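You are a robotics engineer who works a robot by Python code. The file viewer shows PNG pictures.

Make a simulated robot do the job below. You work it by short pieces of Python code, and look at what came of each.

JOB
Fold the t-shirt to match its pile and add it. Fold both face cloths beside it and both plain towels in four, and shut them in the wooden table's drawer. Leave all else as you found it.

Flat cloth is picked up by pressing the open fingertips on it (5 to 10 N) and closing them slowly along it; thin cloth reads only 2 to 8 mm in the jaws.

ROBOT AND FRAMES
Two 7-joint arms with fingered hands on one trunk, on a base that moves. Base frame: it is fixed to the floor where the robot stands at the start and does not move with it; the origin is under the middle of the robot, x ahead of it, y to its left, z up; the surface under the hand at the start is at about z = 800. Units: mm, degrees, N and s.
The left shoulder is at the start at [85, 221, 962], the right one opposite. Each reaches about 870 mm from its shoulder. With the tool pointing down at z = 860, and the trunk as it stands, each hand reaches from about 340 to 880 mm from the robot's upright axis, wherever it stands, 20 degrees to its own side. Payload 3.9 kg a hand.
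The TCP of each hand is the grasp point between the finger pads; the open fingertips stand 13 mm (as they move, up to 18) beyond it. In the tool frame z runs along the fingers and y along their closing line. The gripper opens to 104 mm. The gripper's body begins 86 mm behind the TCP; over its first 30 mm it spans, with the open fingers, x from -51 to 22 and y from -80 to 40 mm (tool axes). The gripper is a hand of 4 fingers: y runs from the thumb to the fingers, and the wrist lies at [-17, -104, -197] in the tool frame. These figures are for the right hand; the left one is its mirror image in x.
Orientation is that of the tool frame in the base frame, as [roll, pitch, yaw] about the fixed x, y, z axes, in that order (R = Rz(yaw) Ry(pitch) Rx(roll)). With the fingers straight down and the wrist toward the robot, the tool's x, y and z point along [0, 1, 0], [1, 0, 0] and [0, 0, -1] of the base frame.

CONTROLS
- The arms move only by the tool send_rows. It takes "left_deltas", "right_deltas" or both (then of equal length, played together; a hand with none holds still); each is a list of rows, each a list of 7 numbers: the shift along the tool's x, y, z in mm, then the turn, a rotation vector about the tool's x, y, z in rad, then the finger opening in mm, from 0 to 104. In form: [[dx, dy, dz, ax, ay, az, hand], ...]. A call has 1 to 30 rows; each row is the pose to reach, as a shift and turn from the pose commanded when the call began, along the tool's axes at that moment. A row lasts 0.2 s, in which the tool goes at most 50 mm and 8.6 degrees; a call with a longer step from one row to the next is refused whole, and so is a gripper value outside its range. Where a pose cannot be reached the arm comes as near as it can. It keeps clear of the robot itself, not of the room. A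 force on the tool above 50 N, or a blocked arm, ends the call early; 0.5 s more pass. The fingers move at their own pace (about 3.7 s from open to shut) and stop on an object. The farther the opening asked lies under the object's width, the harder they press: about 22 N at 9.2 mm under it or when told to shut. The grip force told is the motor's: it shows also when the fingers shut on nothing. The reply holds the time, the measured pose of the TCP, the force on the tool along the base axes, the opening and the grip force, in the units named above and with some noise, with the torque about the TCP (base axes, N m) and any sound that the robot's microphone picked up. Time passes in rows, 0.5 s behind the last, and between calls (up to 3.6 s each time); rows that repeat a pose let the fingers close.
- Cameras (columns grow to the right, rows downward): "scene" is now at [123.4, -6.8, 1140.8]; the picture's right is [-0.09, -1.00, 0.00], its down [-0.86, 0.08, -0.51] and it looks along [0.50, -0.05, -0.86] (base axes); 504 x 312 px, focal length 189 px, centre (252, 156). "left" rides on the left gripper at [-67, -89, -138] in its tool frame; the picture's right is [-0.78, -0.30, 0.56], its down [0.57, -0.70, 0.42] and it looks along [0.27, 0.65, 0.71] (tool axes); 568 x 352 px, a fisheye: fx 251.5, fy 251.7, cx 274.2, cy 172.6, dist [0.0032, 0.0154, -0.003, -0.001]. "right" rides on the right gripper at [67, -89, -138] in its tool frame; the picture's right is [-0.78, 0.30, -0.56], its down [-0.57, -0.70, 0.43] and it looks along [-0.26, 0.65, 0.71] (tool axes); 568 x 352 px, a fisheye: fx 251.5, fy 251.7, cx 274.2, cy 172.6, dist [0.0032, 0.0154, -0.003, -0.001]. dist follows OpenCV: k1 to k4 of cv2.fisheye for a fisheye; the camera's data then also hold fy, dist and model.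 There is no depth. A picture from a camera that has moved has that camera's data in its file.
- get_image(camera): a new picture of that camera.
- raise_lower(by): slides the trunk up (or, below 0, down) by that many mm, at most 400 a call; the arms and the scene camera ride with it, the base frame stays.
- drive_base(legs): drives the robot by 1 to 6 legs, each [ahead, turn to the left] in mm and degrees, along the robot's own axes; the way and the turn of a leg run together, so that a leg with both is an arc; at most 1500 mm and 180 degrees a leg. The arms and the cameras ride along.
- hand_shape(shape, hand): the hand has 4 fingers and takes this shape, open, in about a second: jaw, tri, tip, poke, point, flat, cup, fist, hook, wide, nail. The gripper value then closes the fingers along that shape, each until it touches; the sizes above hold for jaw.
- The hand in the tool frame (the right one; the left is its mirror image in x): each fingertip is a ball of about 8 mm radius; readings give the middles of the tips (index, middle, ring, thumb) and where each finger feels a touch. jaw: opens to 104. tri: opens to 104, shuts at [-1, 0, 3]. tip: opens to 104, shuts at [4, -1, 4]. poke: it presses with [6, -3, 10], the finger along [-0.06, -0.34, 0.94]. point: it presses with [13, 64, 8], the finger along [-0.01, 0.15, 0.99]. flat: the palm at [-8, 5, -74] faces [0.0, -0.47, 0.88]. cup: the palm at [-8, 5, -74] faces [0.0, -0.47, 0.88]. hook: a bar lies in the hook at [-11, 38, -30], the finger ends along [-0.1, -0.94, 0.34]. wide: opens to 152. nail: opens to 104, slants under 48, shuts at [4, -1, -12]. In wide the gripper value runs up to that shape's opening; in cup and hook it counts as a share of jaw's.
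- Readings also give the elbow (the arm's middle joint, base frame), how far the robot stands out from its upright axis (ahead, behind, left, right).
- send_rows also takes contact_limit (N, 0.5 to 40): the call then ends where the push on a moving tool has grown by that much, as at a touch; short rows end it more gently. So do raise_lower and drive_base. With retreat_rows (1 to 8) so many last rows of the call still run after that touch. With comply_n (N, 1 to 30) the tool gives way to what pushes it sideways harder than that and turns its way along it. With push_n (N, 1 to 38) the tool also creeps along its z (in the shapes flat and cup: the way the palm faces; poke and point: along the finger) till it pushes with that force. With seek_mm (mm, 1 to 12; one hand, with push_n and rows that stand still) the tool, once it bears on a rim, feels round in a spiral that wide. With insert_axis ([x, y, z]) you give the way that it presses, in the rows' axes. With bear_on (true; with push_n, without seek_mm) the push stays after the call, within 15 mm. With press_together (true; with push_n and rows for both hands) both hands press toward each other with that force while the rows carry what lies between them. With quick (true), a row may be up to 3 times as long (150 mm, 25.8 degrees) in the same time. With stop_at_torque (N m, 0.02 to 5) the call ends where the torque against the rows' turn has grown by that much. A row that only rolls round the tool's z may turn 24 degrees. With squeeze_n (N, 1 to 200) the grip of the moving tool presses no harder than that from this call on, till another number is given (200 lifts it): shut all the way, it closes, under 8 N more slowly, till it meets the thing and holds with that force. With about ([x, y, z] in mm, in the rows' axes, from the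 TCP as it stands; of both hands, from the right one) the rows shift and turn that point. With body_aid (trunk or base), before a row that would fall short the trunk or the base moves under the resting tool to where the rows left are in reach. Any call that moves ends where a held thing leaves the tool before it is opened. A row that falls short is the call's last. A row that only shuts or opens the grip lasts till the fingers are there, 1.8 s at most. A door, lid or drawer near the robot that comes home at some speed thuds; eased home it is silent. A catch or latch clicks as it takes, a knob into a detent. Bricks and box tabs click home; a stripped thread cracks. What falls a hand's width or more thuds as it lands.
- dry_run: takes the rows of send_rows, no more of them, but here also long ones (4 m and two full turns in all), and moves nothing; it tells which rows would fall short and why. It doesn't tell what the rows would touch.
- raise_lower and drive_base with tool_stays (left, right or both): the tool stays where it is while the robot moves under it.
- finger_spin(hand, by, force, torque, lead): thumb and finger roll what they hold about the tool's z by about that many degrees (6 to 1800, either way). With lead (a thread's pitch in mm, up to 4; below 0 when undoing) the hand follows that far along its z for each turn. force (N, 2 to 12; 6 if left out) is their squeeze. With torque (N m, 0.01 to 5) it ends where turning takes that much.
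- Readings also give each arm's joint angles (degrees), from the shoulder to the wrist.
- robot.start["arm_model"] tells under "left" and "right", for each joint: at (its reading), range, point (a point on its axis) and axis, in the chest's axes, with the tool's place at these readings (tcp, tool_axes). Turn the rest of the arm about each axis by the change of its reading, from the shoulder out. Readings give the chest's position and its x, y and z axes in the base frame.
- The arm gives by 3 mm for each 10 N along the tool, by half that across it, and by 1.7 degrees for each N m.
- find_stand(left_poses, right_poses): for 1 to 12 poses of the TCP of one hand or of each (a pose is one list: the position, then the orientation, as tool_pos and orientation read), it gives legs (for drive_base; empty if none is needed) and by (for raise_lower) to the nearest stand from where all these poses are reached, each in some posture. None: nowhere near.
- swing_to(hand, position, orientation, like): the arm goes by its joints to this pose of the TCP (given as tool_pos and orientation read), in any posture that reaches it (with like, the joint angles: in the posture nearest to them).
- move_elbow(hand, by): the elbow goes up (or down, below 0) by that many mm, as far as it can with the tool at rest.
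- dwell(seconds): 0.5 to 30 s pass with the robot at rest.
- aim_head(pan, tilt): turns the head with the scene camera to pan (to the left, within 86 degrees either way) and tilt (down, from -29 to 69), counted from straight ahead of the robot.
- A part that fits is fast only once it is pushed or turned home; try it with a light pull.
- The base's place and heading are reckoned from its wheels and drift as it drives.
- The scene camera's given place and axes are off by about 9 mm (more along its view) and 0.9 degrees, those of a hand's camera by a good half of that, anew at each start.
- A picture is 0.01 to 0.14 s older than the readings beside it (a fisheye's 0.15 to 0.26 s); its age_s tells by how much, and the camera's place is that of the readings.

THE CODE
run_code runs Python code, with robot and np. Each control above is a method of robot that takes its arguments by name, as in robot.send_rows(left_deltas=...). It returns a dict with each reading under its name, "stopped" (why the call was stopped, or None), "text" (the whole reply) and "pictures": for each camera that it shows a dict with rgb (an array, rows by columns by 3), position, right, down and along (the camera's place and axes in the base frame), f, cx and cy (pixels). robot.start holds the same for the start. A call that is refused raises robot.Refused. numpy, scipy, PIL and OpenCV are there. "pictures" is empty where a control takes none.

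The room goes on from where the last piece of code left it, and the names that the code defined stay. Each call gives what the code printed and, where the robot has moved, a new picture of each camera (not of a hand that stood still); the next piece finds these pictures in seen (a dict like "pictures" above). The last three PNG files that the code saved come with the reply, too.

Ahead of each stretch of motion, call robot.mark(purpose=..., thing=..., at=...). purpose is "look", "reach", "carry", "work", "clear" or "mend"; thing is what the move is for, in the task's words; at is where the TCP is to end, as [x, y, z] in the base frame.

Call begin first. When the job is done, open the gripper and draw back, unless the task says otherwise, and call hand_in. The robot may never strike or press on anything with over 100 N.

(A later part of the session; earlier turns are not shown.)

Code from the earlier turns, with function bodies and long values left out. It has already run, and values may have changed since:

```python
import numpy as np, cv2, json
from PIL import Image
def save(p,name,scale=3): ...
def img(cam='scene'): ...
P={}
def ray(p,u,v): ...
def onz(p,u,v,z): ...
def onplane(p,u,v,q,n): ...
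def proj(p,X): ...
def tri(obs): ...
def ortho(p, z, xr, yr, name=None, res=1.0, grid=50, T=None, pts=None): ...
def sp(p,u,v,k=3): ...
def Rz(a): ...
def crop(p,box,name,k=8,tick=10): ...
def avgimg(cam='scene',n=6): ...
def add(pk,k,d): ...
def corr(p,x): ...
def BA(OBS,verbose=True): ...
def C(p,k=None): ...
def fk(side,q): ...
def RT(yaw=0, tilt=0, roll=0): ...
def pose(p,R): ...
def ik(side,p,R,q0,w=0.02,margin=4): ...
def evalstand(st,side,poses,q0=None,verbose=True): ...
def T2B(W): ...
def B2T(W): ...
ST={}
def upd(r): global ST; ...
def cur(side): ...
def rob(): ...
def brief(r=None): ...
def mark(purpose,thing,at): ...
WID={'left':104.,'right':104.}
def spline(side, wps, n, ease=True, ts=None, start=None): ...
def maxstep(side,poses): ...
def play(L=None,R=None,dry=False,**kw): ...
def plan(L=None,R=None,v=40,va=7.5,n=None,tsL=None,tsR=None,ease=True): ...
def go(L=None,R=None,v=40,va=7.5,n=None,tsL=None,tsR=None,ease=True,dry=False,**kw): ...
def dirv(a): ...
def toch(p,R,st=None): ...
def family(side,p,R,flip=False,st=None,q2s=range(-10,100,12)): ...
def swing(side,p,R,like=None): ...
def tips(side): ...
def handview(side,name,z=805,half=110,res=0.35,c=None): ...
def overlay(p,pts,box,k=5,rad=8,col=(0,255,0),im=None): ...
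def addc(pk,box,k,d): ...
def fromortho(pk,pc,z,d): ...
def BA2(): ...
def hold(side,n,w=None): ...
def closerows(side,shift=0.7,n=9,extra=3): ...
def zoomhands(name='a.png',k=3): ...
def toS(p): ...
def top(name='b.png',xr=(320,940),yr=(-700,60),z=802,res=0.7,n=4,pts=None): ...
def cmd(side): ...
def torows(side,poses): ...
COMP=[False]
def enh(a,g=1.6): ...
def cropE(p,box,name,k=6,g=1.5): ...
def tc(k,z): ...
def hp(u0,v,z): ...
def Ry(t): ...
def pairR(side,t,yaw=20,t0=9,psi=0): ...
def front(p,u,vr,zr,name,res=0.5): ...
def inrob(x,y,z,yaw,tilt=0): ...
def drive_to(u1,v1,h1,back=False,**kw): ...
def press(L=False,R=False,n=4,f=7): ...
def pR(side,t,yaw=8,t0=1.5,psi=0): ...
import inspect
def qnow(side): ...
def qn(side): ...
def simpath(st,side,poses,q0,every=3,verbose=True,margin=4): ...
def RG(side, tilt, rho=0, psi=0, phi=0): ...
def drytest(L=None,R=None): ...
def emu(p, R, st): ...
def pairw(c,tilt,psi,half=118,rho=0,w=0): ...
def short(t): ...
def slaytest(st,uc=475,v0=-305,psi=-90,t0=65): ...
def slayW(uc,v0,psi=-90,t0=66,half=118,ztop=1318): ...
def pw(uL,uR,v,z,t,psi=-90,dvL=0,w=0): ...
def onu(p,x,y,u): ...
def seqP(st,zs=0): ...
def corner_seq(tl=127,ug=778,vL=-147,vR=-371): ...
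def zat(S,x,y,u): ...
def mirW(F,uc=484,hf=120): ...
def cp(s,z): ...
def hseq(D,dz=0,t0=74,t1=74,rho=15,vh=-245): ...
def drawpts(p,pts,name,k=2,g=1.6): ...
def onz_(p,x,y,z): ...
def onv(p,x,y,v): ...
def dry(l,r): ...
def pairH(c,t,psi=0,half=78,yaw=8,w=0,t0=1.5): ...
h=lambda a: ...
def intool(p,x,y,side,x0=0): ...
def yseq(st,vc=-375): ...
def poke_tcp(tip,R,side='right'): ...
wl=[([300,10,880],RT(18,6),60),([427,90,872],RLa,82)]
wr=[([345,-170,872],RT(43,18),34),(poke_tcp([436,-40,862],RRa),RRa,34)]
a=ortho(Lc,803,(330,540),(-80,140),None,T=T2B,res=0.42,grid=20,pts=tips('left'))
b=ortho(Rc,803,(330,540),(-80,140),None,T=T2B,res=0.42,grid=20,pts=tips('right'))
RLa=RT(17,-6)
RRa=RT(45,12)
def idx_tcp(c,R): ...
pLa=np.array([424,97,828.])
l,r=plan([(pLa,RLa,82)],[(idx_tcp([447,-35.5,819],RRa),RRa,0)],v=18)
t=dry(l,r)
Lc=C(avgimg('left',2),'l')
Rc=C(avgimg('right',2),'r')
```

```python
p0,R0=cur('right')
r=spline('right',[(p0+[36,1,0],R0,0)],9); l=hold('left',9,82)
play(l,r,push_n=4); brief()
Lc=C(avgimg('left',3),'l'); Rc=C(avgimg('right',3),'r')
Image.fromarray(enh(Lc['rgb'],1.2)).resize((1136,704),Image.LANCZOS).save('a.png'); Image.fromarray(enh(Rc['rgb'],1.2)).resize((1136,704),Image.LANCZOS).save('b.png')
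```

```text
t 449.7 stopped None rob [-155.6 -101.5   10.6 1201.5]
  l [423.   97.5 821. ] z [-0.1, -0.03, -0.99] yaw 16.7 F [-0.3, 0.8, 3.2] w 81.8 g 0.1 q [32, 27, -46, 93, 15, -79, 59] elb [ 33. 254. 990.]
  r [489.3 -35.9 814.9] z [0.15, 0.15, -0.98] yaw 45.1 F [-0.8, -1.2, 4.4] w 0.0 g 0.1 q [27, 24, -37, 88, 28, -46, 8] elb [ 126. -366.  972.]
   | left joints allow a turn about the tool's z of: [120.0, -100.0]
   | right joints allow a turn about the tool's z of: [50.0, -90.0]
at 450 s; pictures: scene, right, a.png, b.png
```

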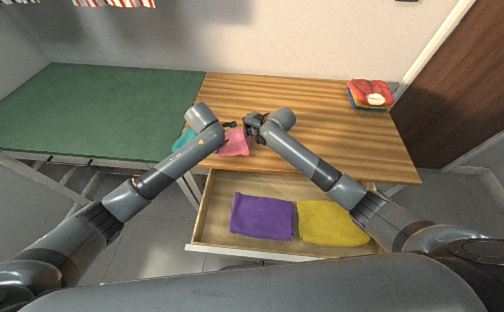

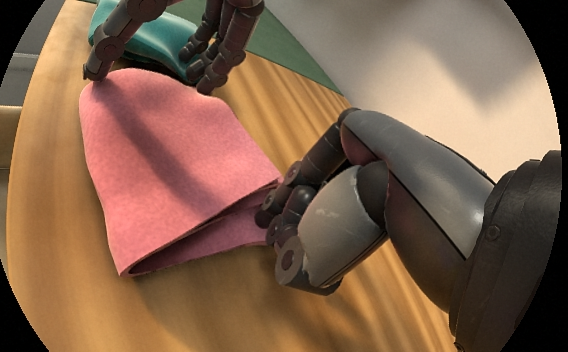

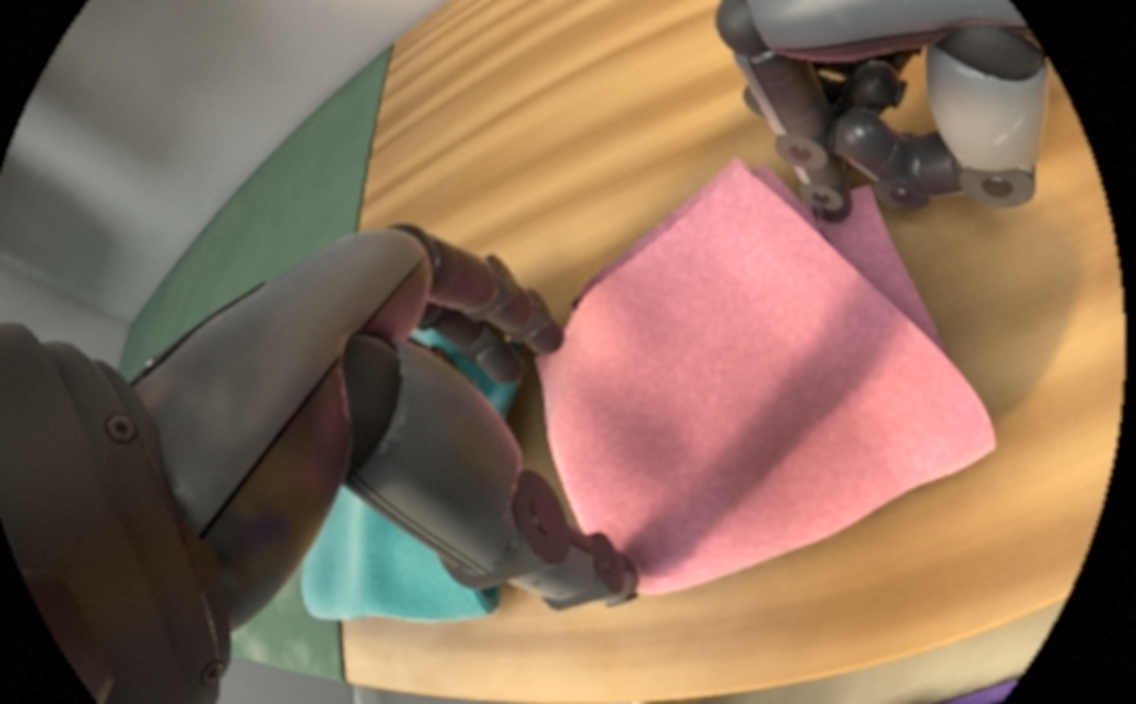

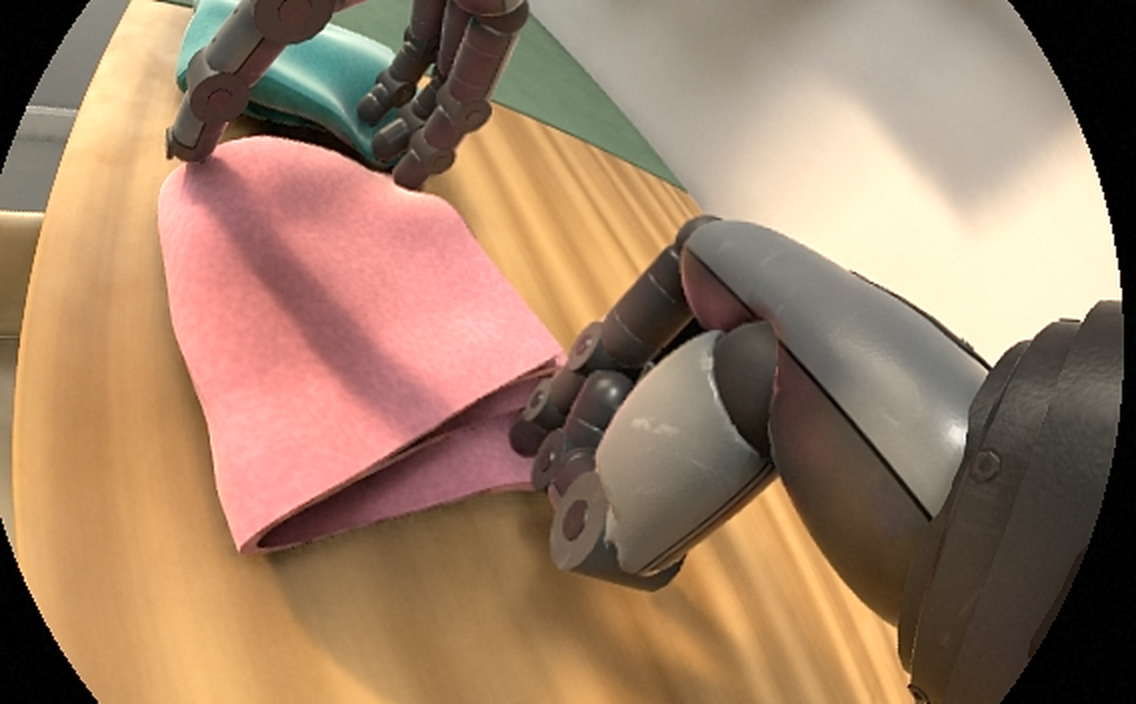

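```python
a=ortho(Lc,806,(340,550),(-80,140),None,T=T2B,res=0.42,grid=20,pts=tips('left')); b=ortho(Rc,804,(340,550),(-80,140),None,T=T2B,res=0.42,grid=20,pts=tips('right')[:1])
Image.fromarray(enh(np.hstack([a,b]),1.1)).save('c.png')
```

```text
at 450 s; pictures: c.png
```

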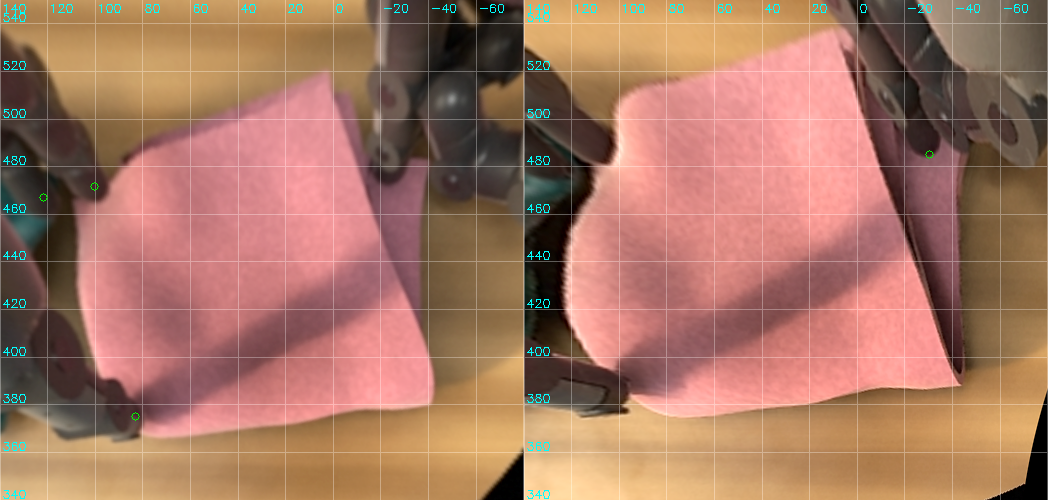

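```python
print(ST['right_fingertips'])
tipR=tips('right')[0].copy(); fr=np.array(ST['right_fingertips'][0]); fl=fr*[-1,1,1]
pl,Rl=cur('left')
RLb=RT(-72,30); RRb=RT(72,30)
mark('mend','face cloths',np.array([505,26,815])-RLb@fl)
go([(pl+[8,0,50],RT(5,2),70)],None,v=25)
upd(robot.hand_shape(shape='poke',hand='left')); WID['left']=0
n=14
l=spline('left',[(np.array([503,28,850.])-RLb@fl,RLb,0)],n)
pr,Rr=cur('right'); rr=spline('right',[(pr,RRb,0)],n)
r=[(tipR+[0,0,2.5*min(1,(i+1)/3)]-R@fr,R,0) for i,(p,R,w) in enumerate(rr)]
t=dry(l,r); print(t); assert 'every' in t
play(l,r); brief(); print(ST['left_fingertips'],tips('left')[0],tips('right')[0])
Lc=C(avgimg('left',3),'l'); Rc=C(avgimg('right',3),'r')
Image.fromarray(enh(Lc['rgb'],1.2)).resize((1136,704),Image.LANCZOS).save('a.png'); Image.fromarray(enh(Rc['rgb'],1.2)).resize((1136,704),Image.LANCZOS).save('b.png')
a=ortho(Lc,810,(340,550),(-80,140),None,T=T2B,res=0.42,grid=20,pts=tips('left')[:1]); b=ortho(Rc,804,(340,550),(-80,140),None,T=T2B,res=0.42,grid=20,pts=tips('right')[:1])
Image.fromarray(enh(np.hstack([a,b]),1.1)).save('c.png')
```

```text
[[7.0, 0.3, 3.4], [-10.9, -4.0, -46.7], [-29.8, -7.0, -53.8], [6.6, -4.8, -40.4]]
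every row is in reach
t 456.3 stopped None rob [-155.6 -101.5   10.6 1201.2]
  l [510.   32.7 853.7] z [0.16, -0.48, -0.86] yaw -71.8 F [-0.2, 0.2, -0.1] w 0.0 g 0.0 q [56, 20, -32, 41, 111, -65, -84] elb [ 130.  215. 1074.]
  r [491.9 -34.5 815.4] z [0.16, 0.48, -0.86] yaw 71.7 F [1.3, -0.2, 2.3] w 0.0 g 0.0 q [32, 32, -34, 79, 94, -38, -57] elb [ 151. -397. 1002.]
   | left joints allow a turn about the tool's z of: [0.0, -30.0]
   | right joints allow a turn about the tool's z of: [10.0, -60.0]
[[-6.7, 0.9, 3.8], [11.2, -3.9, -44.9], [29.7, -6.8, -54.3], [-7.6, -3.7, -40.6]] [504.5  28.1 850.9] [486.6 -28.4 813.5]
at 456 s; pictures: scene, right, left, a.png, b.png, c.png
```

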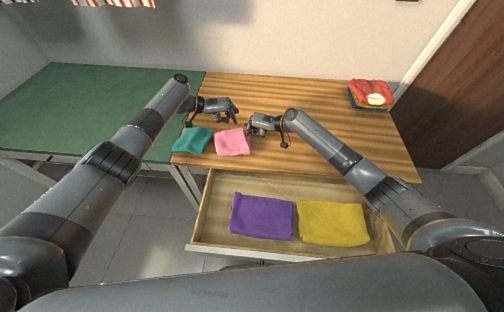

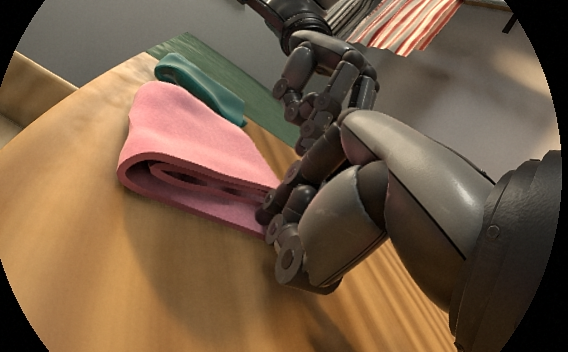

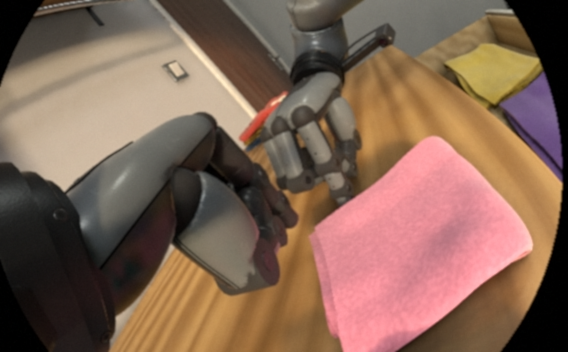

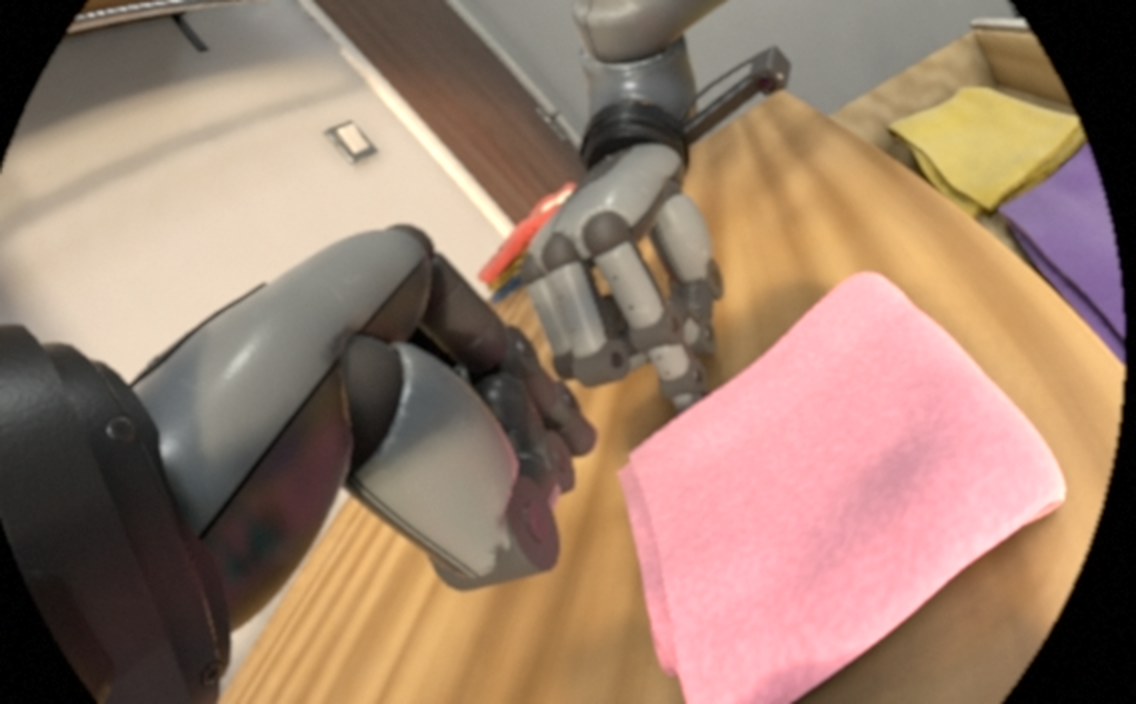

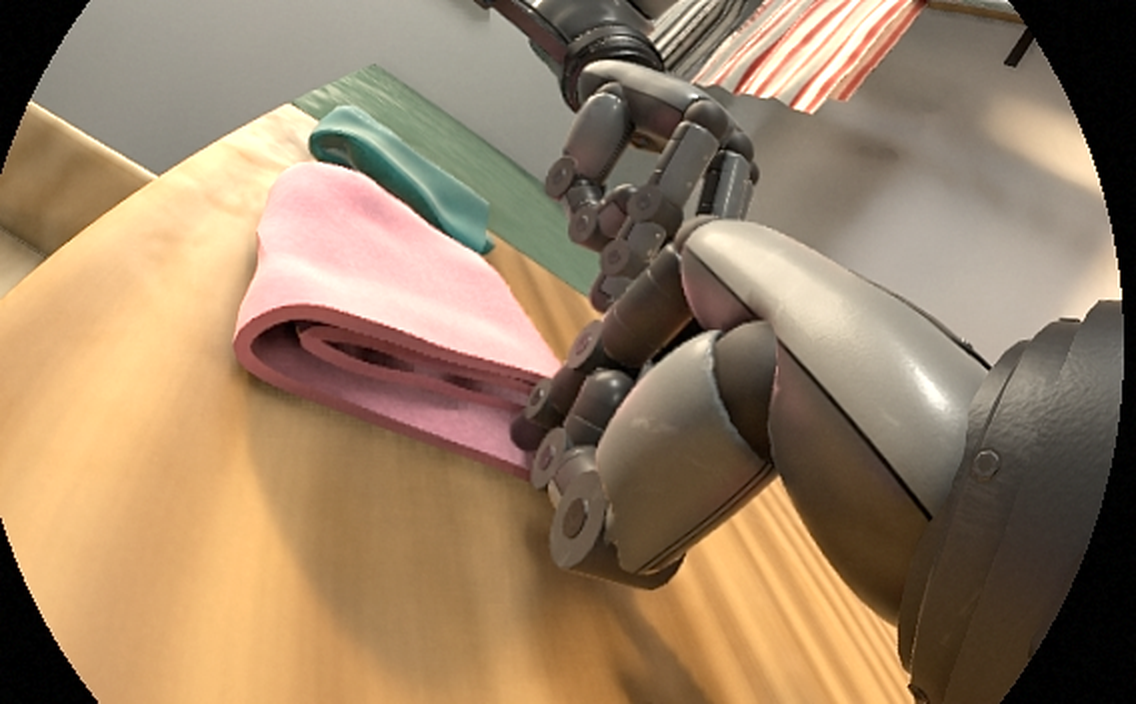

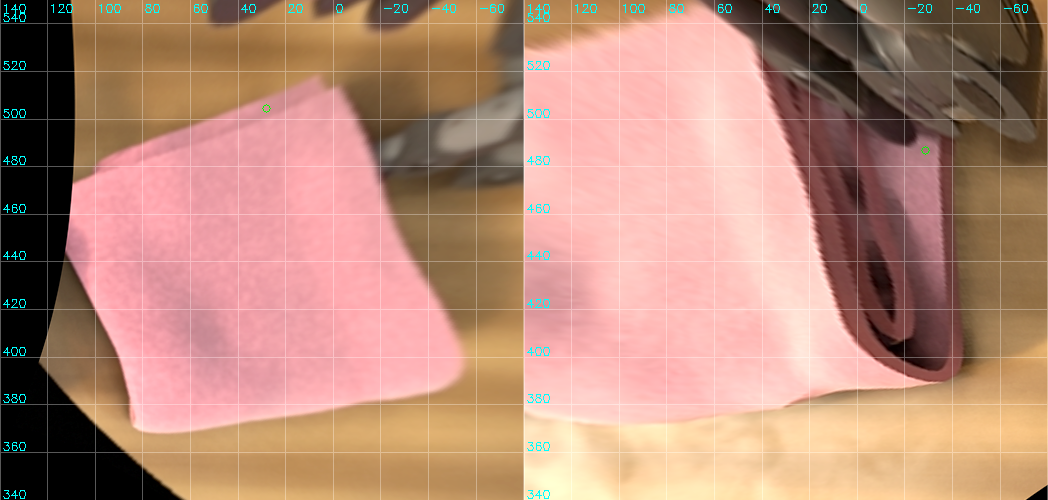

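```python
fl=np.array(ST['left_fingertips'][0])
go([(np.array([501,22,821.])-RLb@fl,RLb,0)],None,v=14)
press(True,True,4,4); print(tips('left')[0],tips('right')[0])
p0,R0=cur('right')
r=spline('right',[(p0+[19,15,0],R0,0)],8); l=hold('left',8,0)
play(l,r,push_n=4); brief(); print(tips('left')[0],tips('right')[0])
Lc=C(avgimg('left',3),'l'); Rc=C(avgimg('right',3),'r')
Image.fromarray(enh(Lc['rgb'],1.2)).resize((1136,704),Image.LANCZOS).save('a.png'); Image.fromarray(enh(Rc['rgb'],1.2)).resize((1136,704),Image.LANCZOS).save('b.png')
S=C(avgimg('scene',6)); ortho(S,810,(330,570),(-90,160),'c.png',T=T2B,res=0.4,grid=20)
```

```text
[500.6  21.1 815.6] [486.8 -28.3 813.1]
t 459.8 stopped None rob [-155.6 -101.5   10.6 1201.1]
  l [506.   24.7 815.8] z [0.15, -0.48, -0.87] yaw -71.7 F [0.1, -0.1, 1.2] w 0.0 g 0.1 q [61, 12, -27, 20, 108, -68, -95] elb [ 151.  172. 1091.]
  r [498.  -29.3 815.3] z [0.16, 0.48, -0.86] yaw 71.7 F [0.5, -1.2, 2.8] w 0.0 g 0.0 q [33, 30, -34, 76, 94, -38, -58] elb [ 156. -388. 1003.]
   | left hand out of reach, approached as far as the arm can: row 3 (row 3: the arm is stretched; short by 0.0 mm and 0.0 degrees)
   | left joints allow a turn about the tool's z of: [0.0, 0.0]
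   | right joints allow a turn about the tool's z of: [10.0, -60.0]
[499.4  23.6 813. ] [492.6 -23.2 813.4]
at 460 s; pictures: scene, right, left, a.png, b.png, c.png
```

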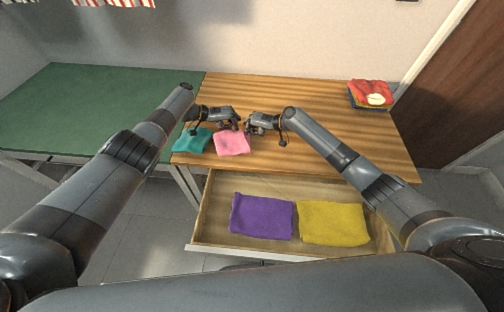

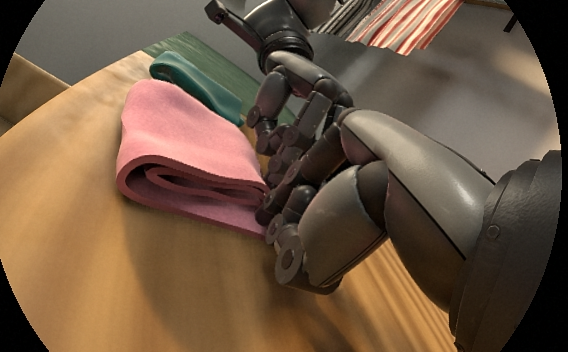

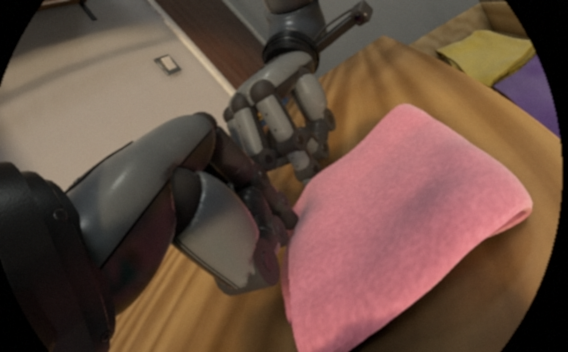

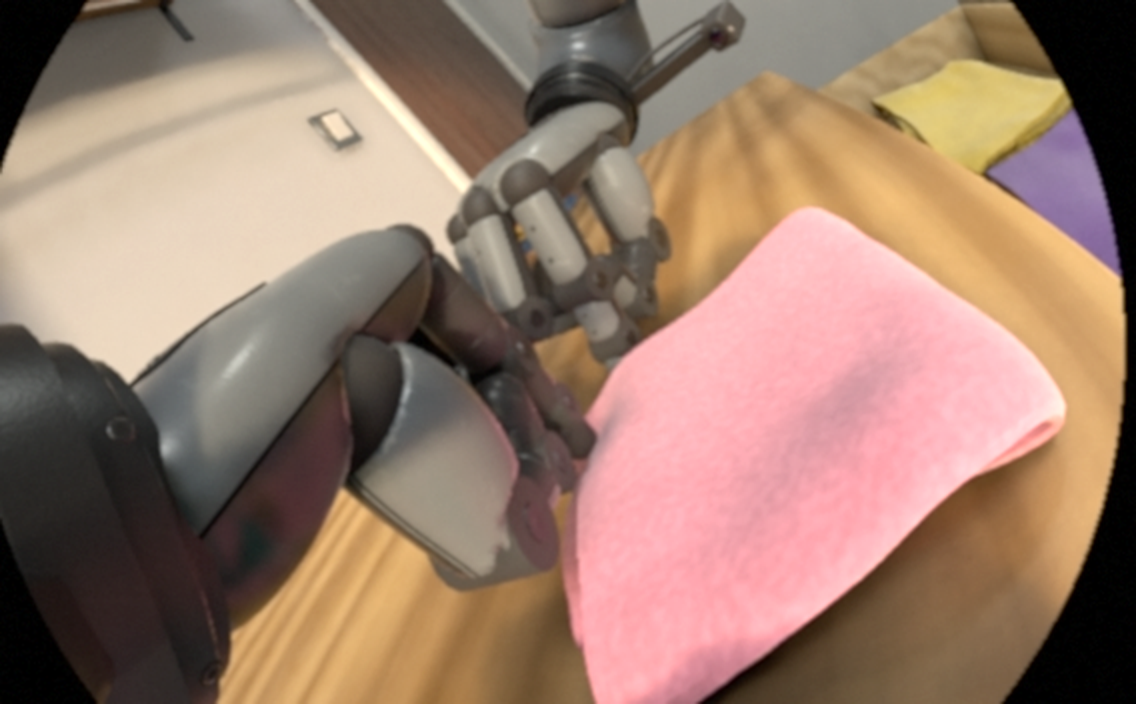

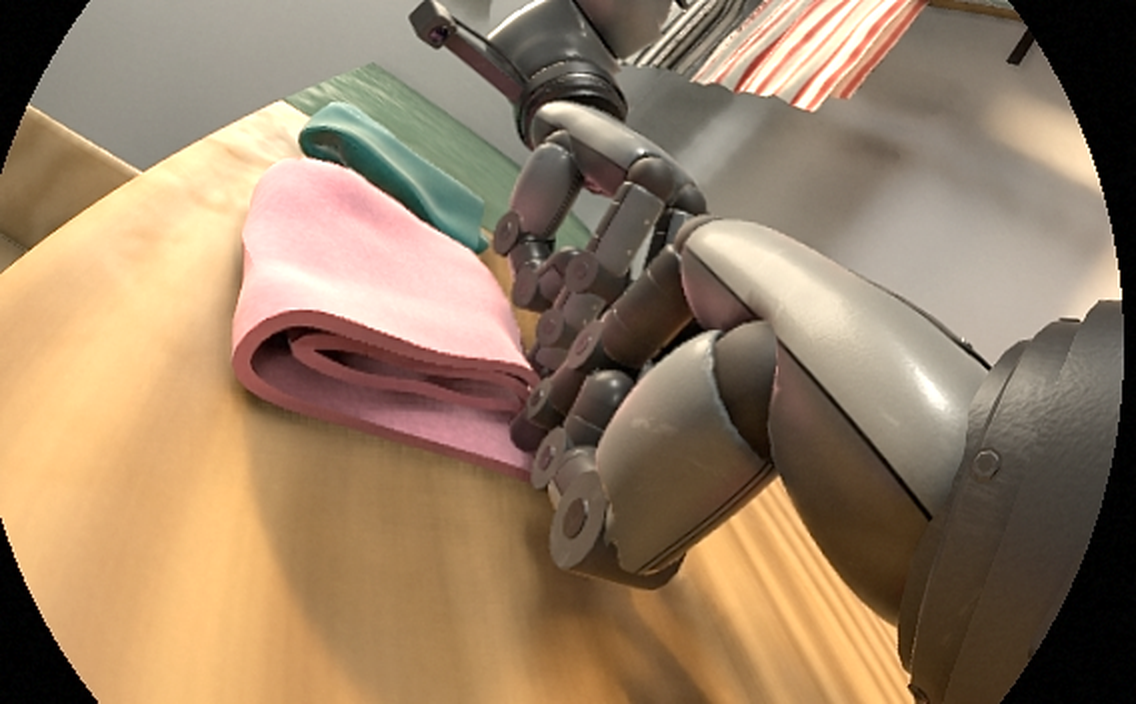

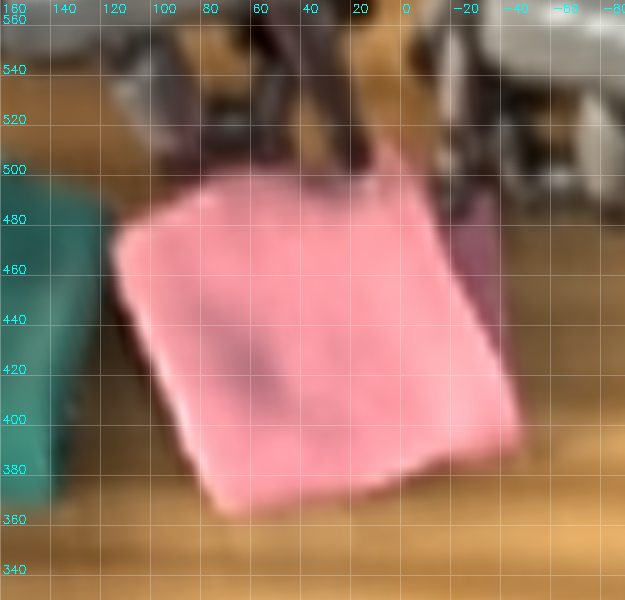

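```python
p0,R0=cur('right')
r=spline('right',[(p0+[14,12,0],R0,0)],6)
play(None,r,push_n=4); brief(); print(tips('left')[0],tips('right')[0])
Rc=C(avgimg('right',3),'r')
cropE(Rc,(100,60,320,270),'b.png',4,1.2)
S=C(avgimg('scene',6)); ortho(S,810,(330,570),(-90,160),'c.png',T=T2B,res=0.4,grid=20)
```

```text
t 461.5 stopped None rob [-155.6 -101.5   10.6 1201.2]
  l [505.9  25.1 815.3] z [0.16, -0.47, -0.87] yaw -71.6 F [-0.3, 1.2, 1.1] w 0.0 g 0.1 q [61, 12, -26, 20, 108, -68, -96] elb [ 151.  172. 1091.]
  r [511.5 -17.3 815.4] z [0.16, 0.48, -0.86] yaw 71.7 F [0.0, -2.5, 2.6] w 0.0 g 0.2 q [36, 28, -34, 71, 95, -39, -60] elb [ 167. -370. 1008.]
   | right joints allow a turn about the tool's z of: [10.0, -40.0]
[500.3  20.9 813.5] [506.2 -11.2 813.5]
at 462 s; pictures: scene, right, b.png, c.png
```

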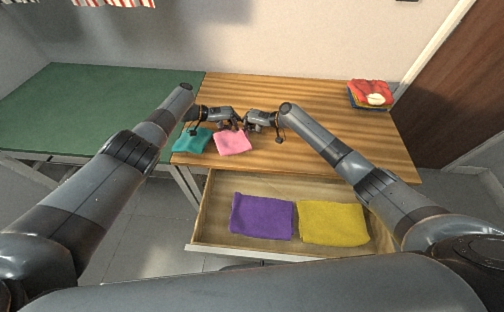

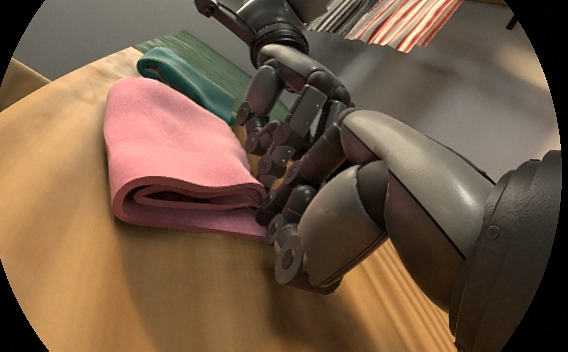

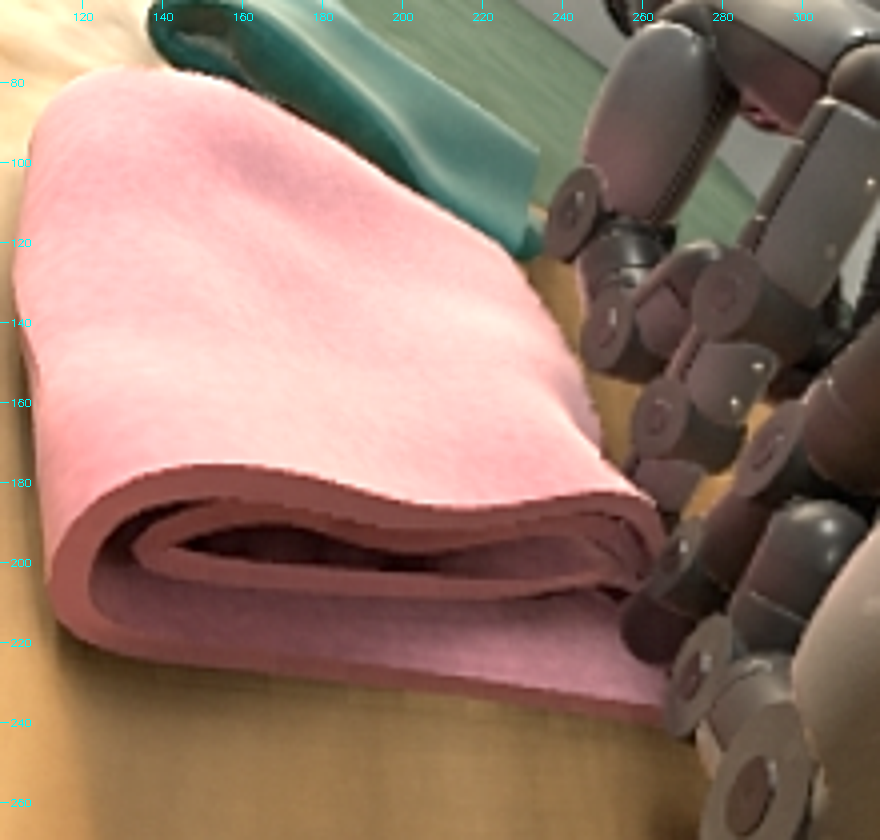

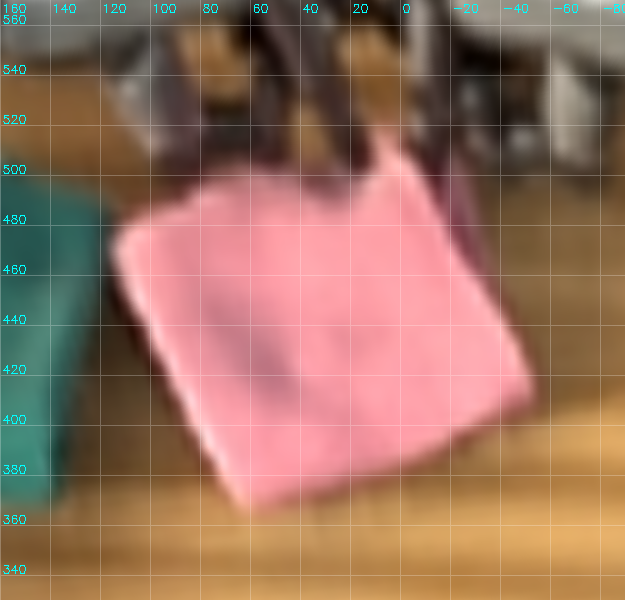

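```python
ps_=21; cF=np.array([388,5,0.])
def pairF(c,t,psi,half=52,w=0,yaw=20,t0=9):
    lat=dirv(psi+90)
    return {sd:(np.array(c,float)+sg*half*lat,pairR(sd,t,yaw,t0,psi),w) for sd,sg in(('left',1),('right',-1))}
pre=pairF(cF+10*dirv(ps_)+[0,0,885],0,ps_,60)
pl,Rl=cur('left'); pr,Rr=cur('right')
wl=[(pl+[-3,14,28],Rl,0),([450,95,885],RT(-35,18),0),pre['left']]; wr=[(pr+[-3,-14,28],Rr,0),([460,-65,885],RT(58,18),0),pre['right']]
l,r=plan(wl,wr,v=30,va=7); t=dry(l,r); print(len(l),t); assert 'every' in t
mark('reach','face cloths',pre['left'][0]*[1,1,0]+[0,0,818])
play(l,r)
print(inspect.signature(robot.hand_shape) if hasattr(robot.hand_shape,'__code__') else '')
try:
    upd(robot.hand_shape(shape='jaw',hand='both'))
except robot.Refused as e:
    print(e); upd(robot.hand_shape(shape='jaw',hand='left')); upd(robot.hand_shape(shape='jaw',hand='right'))
brief()
Lc=C(avgimg('left',3),'l'); Rc=C(avgimg('right',3),'r')
a=ortho(Lc,810,(330,550),(-80,140),None,T=T2B,res=0.42,grid=20,pts=tips('left')); b=ortho(Rc,810,(330,550),(-80,140),None,T=T2B,res=0.42,grid=20,pts=tips('right'))
Image.fromarray(enh(np.hstack([a,b]),1.1)).save('c.png')
```

```text
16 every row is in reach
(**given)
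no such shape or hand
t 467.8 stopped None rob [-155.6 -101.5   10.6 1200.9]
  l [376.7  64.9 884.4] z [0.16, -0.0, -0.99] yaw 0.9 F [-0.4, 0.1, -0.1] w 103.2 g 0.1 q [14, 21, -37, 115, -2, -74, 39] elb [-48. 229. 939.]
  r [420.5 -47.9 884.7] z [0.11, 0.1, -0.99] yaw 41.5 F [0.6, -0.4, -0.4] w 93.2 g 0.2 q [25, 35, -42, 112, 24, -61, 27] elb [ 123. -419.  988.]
at 469 s; pictures: scene, right, left, c.png
```

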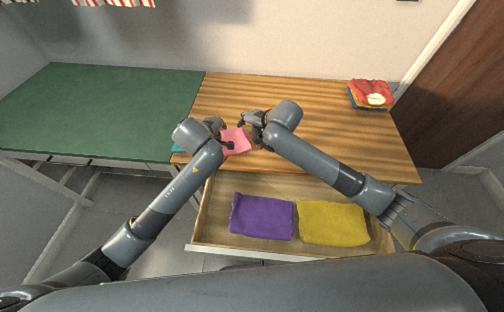

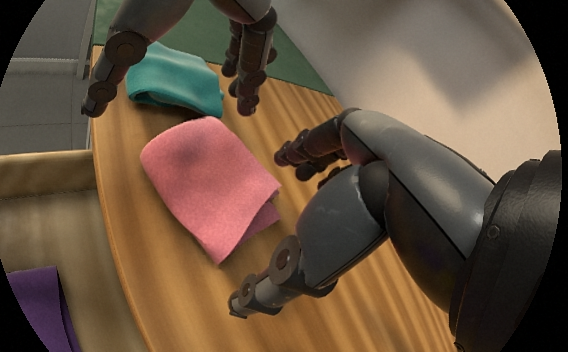

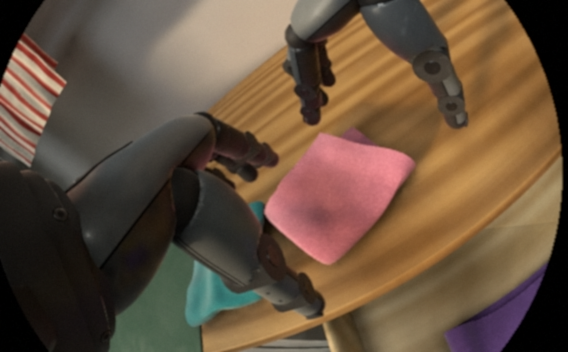

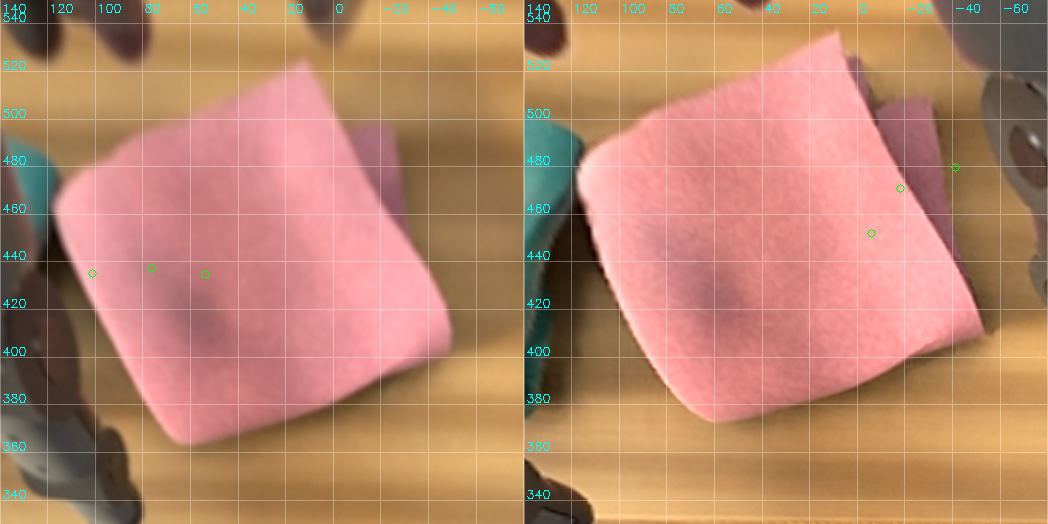

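```python
WID['left']=103; WID['right']=93
RLf,RRf=pairR('left',0,25,10,21),pairR('right',0,25,10,21)
mark('mend','face cloths',(381,54,818))
l,r=plan([([378,60,860],RLf,50),([381,54,827],RLf,44)],[([417,-42,862],RRf,50),([416,-34,831],RRf,44)],n=10); t=dry(l,r); print(len(l),t); assert 'every' in t
play(l,r)
press(True,True,6,7); brief(); print(tips('left').round(),tips('right').round())
Lc=C(avgimg('left',2),'l'); Rc=C(avgimg('right',2),'r')
Image.fromarray(enh(Lc['rgb'],1.2)).resize((1136,704),Image.LANCZOS).save('a.png'); Image.fromarray(enh(Rc['rgb'],1.2)).resize((1136,704),Image.LANCZOS).save('b.png')
```

```text
10 every row is in reach
t 473.1 stopped None rob [-155.6 -101.5   10.6 1200.9]
  l [382.9  54.7 816.7] z [0.18, -0.01, -0.98] yaw -4.3 F [-1.7, 0.4, 3.8] w 42.5 g 0.0 q [11, 21, -40, 106, -3, -60, 37] elb [-63. 226. 934.]
  r [416.8 -31.9 820.9] z [0.13, 0.13, -0.98] yaw 45.8 F [0.5, -2.3, 3.9] w 43.7 g 0.1 q [23, 32, -46, 104, 22, -50, 22] elb [ 108. -408.  974.]
   | left_mean force: [-1.02, 0.24, 1.82]
   | right_mean force: [0.72, -1.36, 2.2]
   | left joints allow a turn about the tool's z of: [220.0, -40.0]
   | right joints allow a turn about the tool's z of: [30.0, -200.0]
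[[412.  43. 817.]
 [413.  64. 818.]
 [415.  84. 822.]
 [353.  57. 809.]] [[431.  -5. 822.]
 [445. -19. 823.]
 [461. -33. 826.]
 [396. -53. 813.]]
at 473 s; pictures: scene, right, left, a.png, b.png
```

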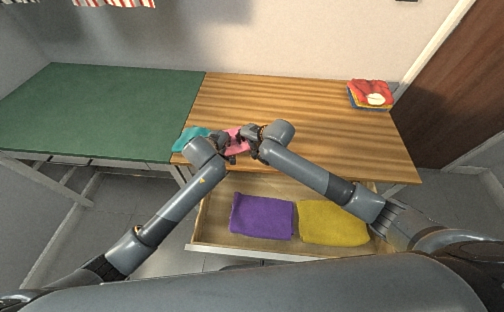

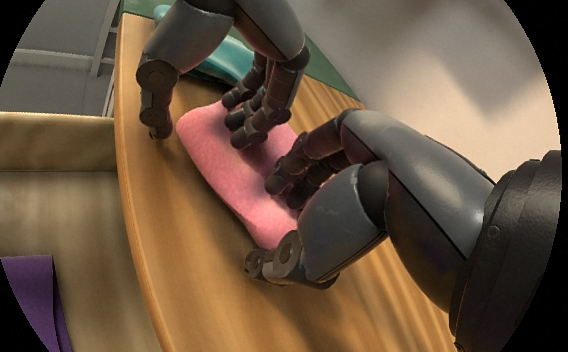

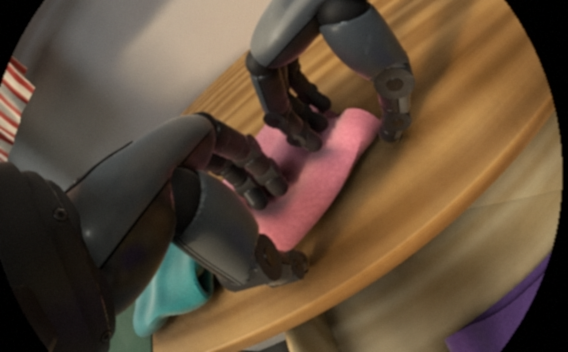

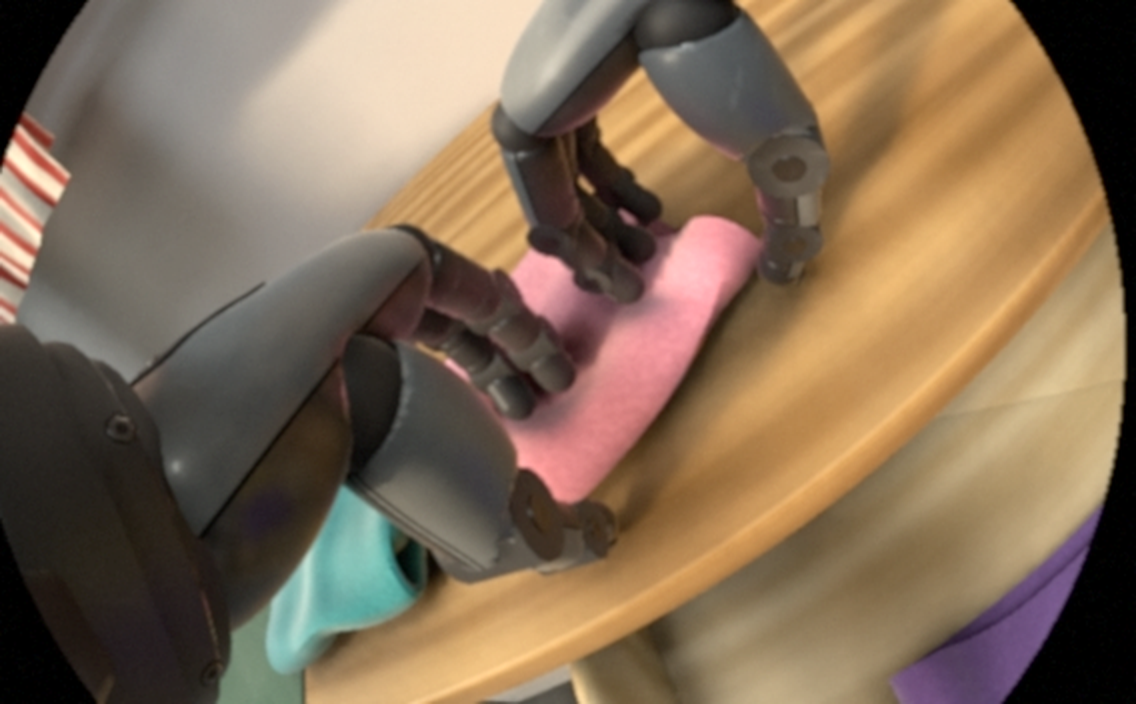

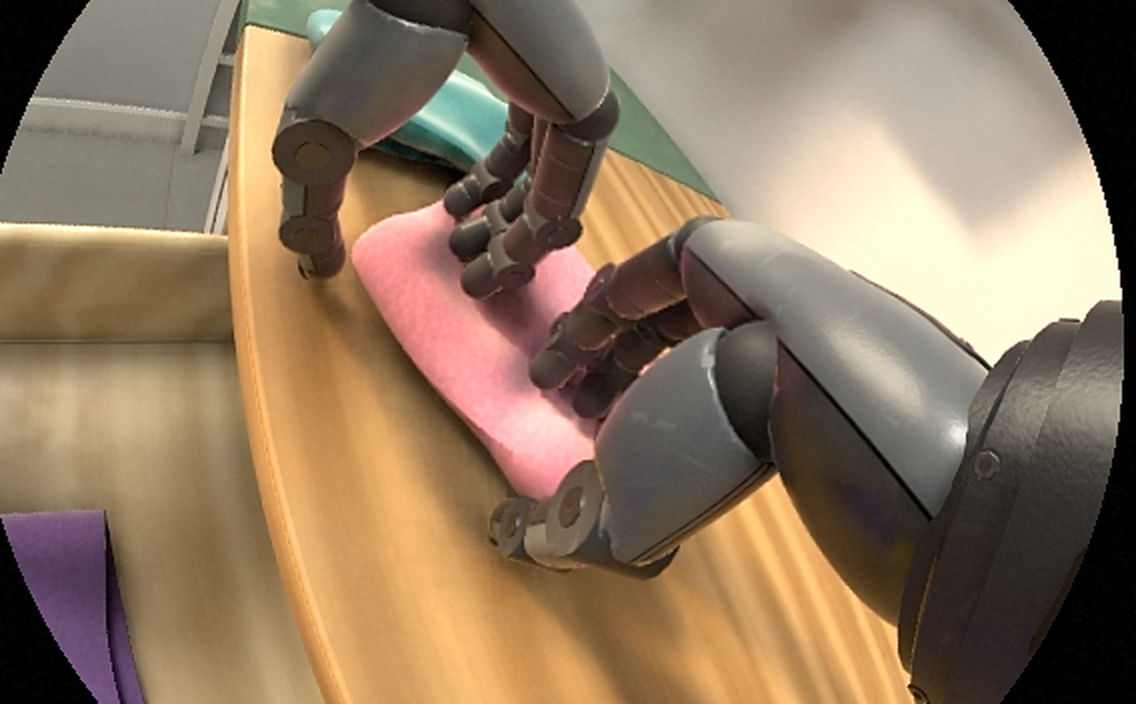

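```python
play(closerows('left',0.7,9),closerows('right',0.7,9),push_n=6); brief()
pl,Rl=cur('left'); pr,Rr=cur('right'); half=np.linalg.norm((pl-pr)[:2])/2; c=(pl+pr)/2
psn=np.degrees(np.arctan2(*(pl-pr)[[1,0]]))-90; print(half,c,psn)
def pairF(c,t,psi,half=44,w=0,yaw=25,t0=10):
    lat=dirv(psi+90)
    return {sd:(np.array(c,float)+sg*half*lat,pairR(sd,t,yaw,t0,psi),w) for sd,sg in(('left',1),('right',-1))}
W=[pairF([c[0]+15,c[1],880],-3,psn,half),pairF([c[0]+10,-20,955],-8,psn/2,half+1),pairF([385,-75,955],-12,0,half+1)]
l,r=plan([w['left'] for w in W],[w['right'] for w in W],v=20); t=dry(l,r); print(len(l),t); assert 'every' in t
mark('mend','face cloths',W[-1]['left'][0])
COMP[0]=True
try: play(l,r)
finally: COMP[0]=False
brief()
Lc=C(avgimg('left',3),'l'); Rc=C(avgimg('right',3),'r')
Image.fromarray(enh(Lc['rgb'],1.2)).resize((1136,704),Image.LANCZOS).save('a.png'); Image.fromarray(enh(Rc['rgb'],1.2)).resize((1136,704),Image.LANCZOS).save('b.png')
```

```text
t 476.0 stopped None rob [-155.6 -101.5   10.6 1200.9]
  l [396.8  52.1 817.6] z [0.18, -0.01, -0.98] yaw -4.2 F [-0.9, -1.4, 7.0] w 11.8 g 22.2 q [14, 20, -40, 103, -2, -60, 37] elb [-50. 222. 936.]
  r [425.3 -20.9 824. ] z [0.13, 0.13, -0.98] yaw 45.8 F [0.7, -0.1, 6.3] w 3.7 g 22.1 q [25, 30, -46, 101, 23, -50, 22] elb [ 117. -398.  975.]
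   | left_mean force: [-1.12, -1.36, 6.96]
   | right_mean force: [0.65, 0.01, 6.81]
   | left joints allow a turn about the tool's z of: [220.0, -30.0]
   | right joints allow a turn about the tool's z of: [30.0, -190.0]
39.2206896930689 [411.1  15.6 820.8] 21.305337689930468
18 every row is in reach
t 480.1 stopped None rob [-155.6 -101.5   10.6 1200.7]
  l [386.1 -34.5 955. ] z [-0.06, -0.07, -1.0] yaw -24.6 F [0.9, -2.7, -0.7] w 6.3 g 21.8 q [33, 15, -35, 110, 29, -88, 22] elb [ 52. 202. 979.]
  r [ 387.  -115.4  954.7] z [-0.05, 0.07, -1.0] yaw 24.6 F [-0.6, 2.4, 0.2] w 3.0 g 22.1 q [24, 39, -31, 126, 32, -85, 42] elb [ 121. -443. 1002.]
   | left joints allow a turn about the tool's z of: [200.0, -30.0]
   | right joints allow a turn about the tool's z of: [30.0, -210.0]
at 481 s; pictures: scene, right, left, a.png, b.png
```

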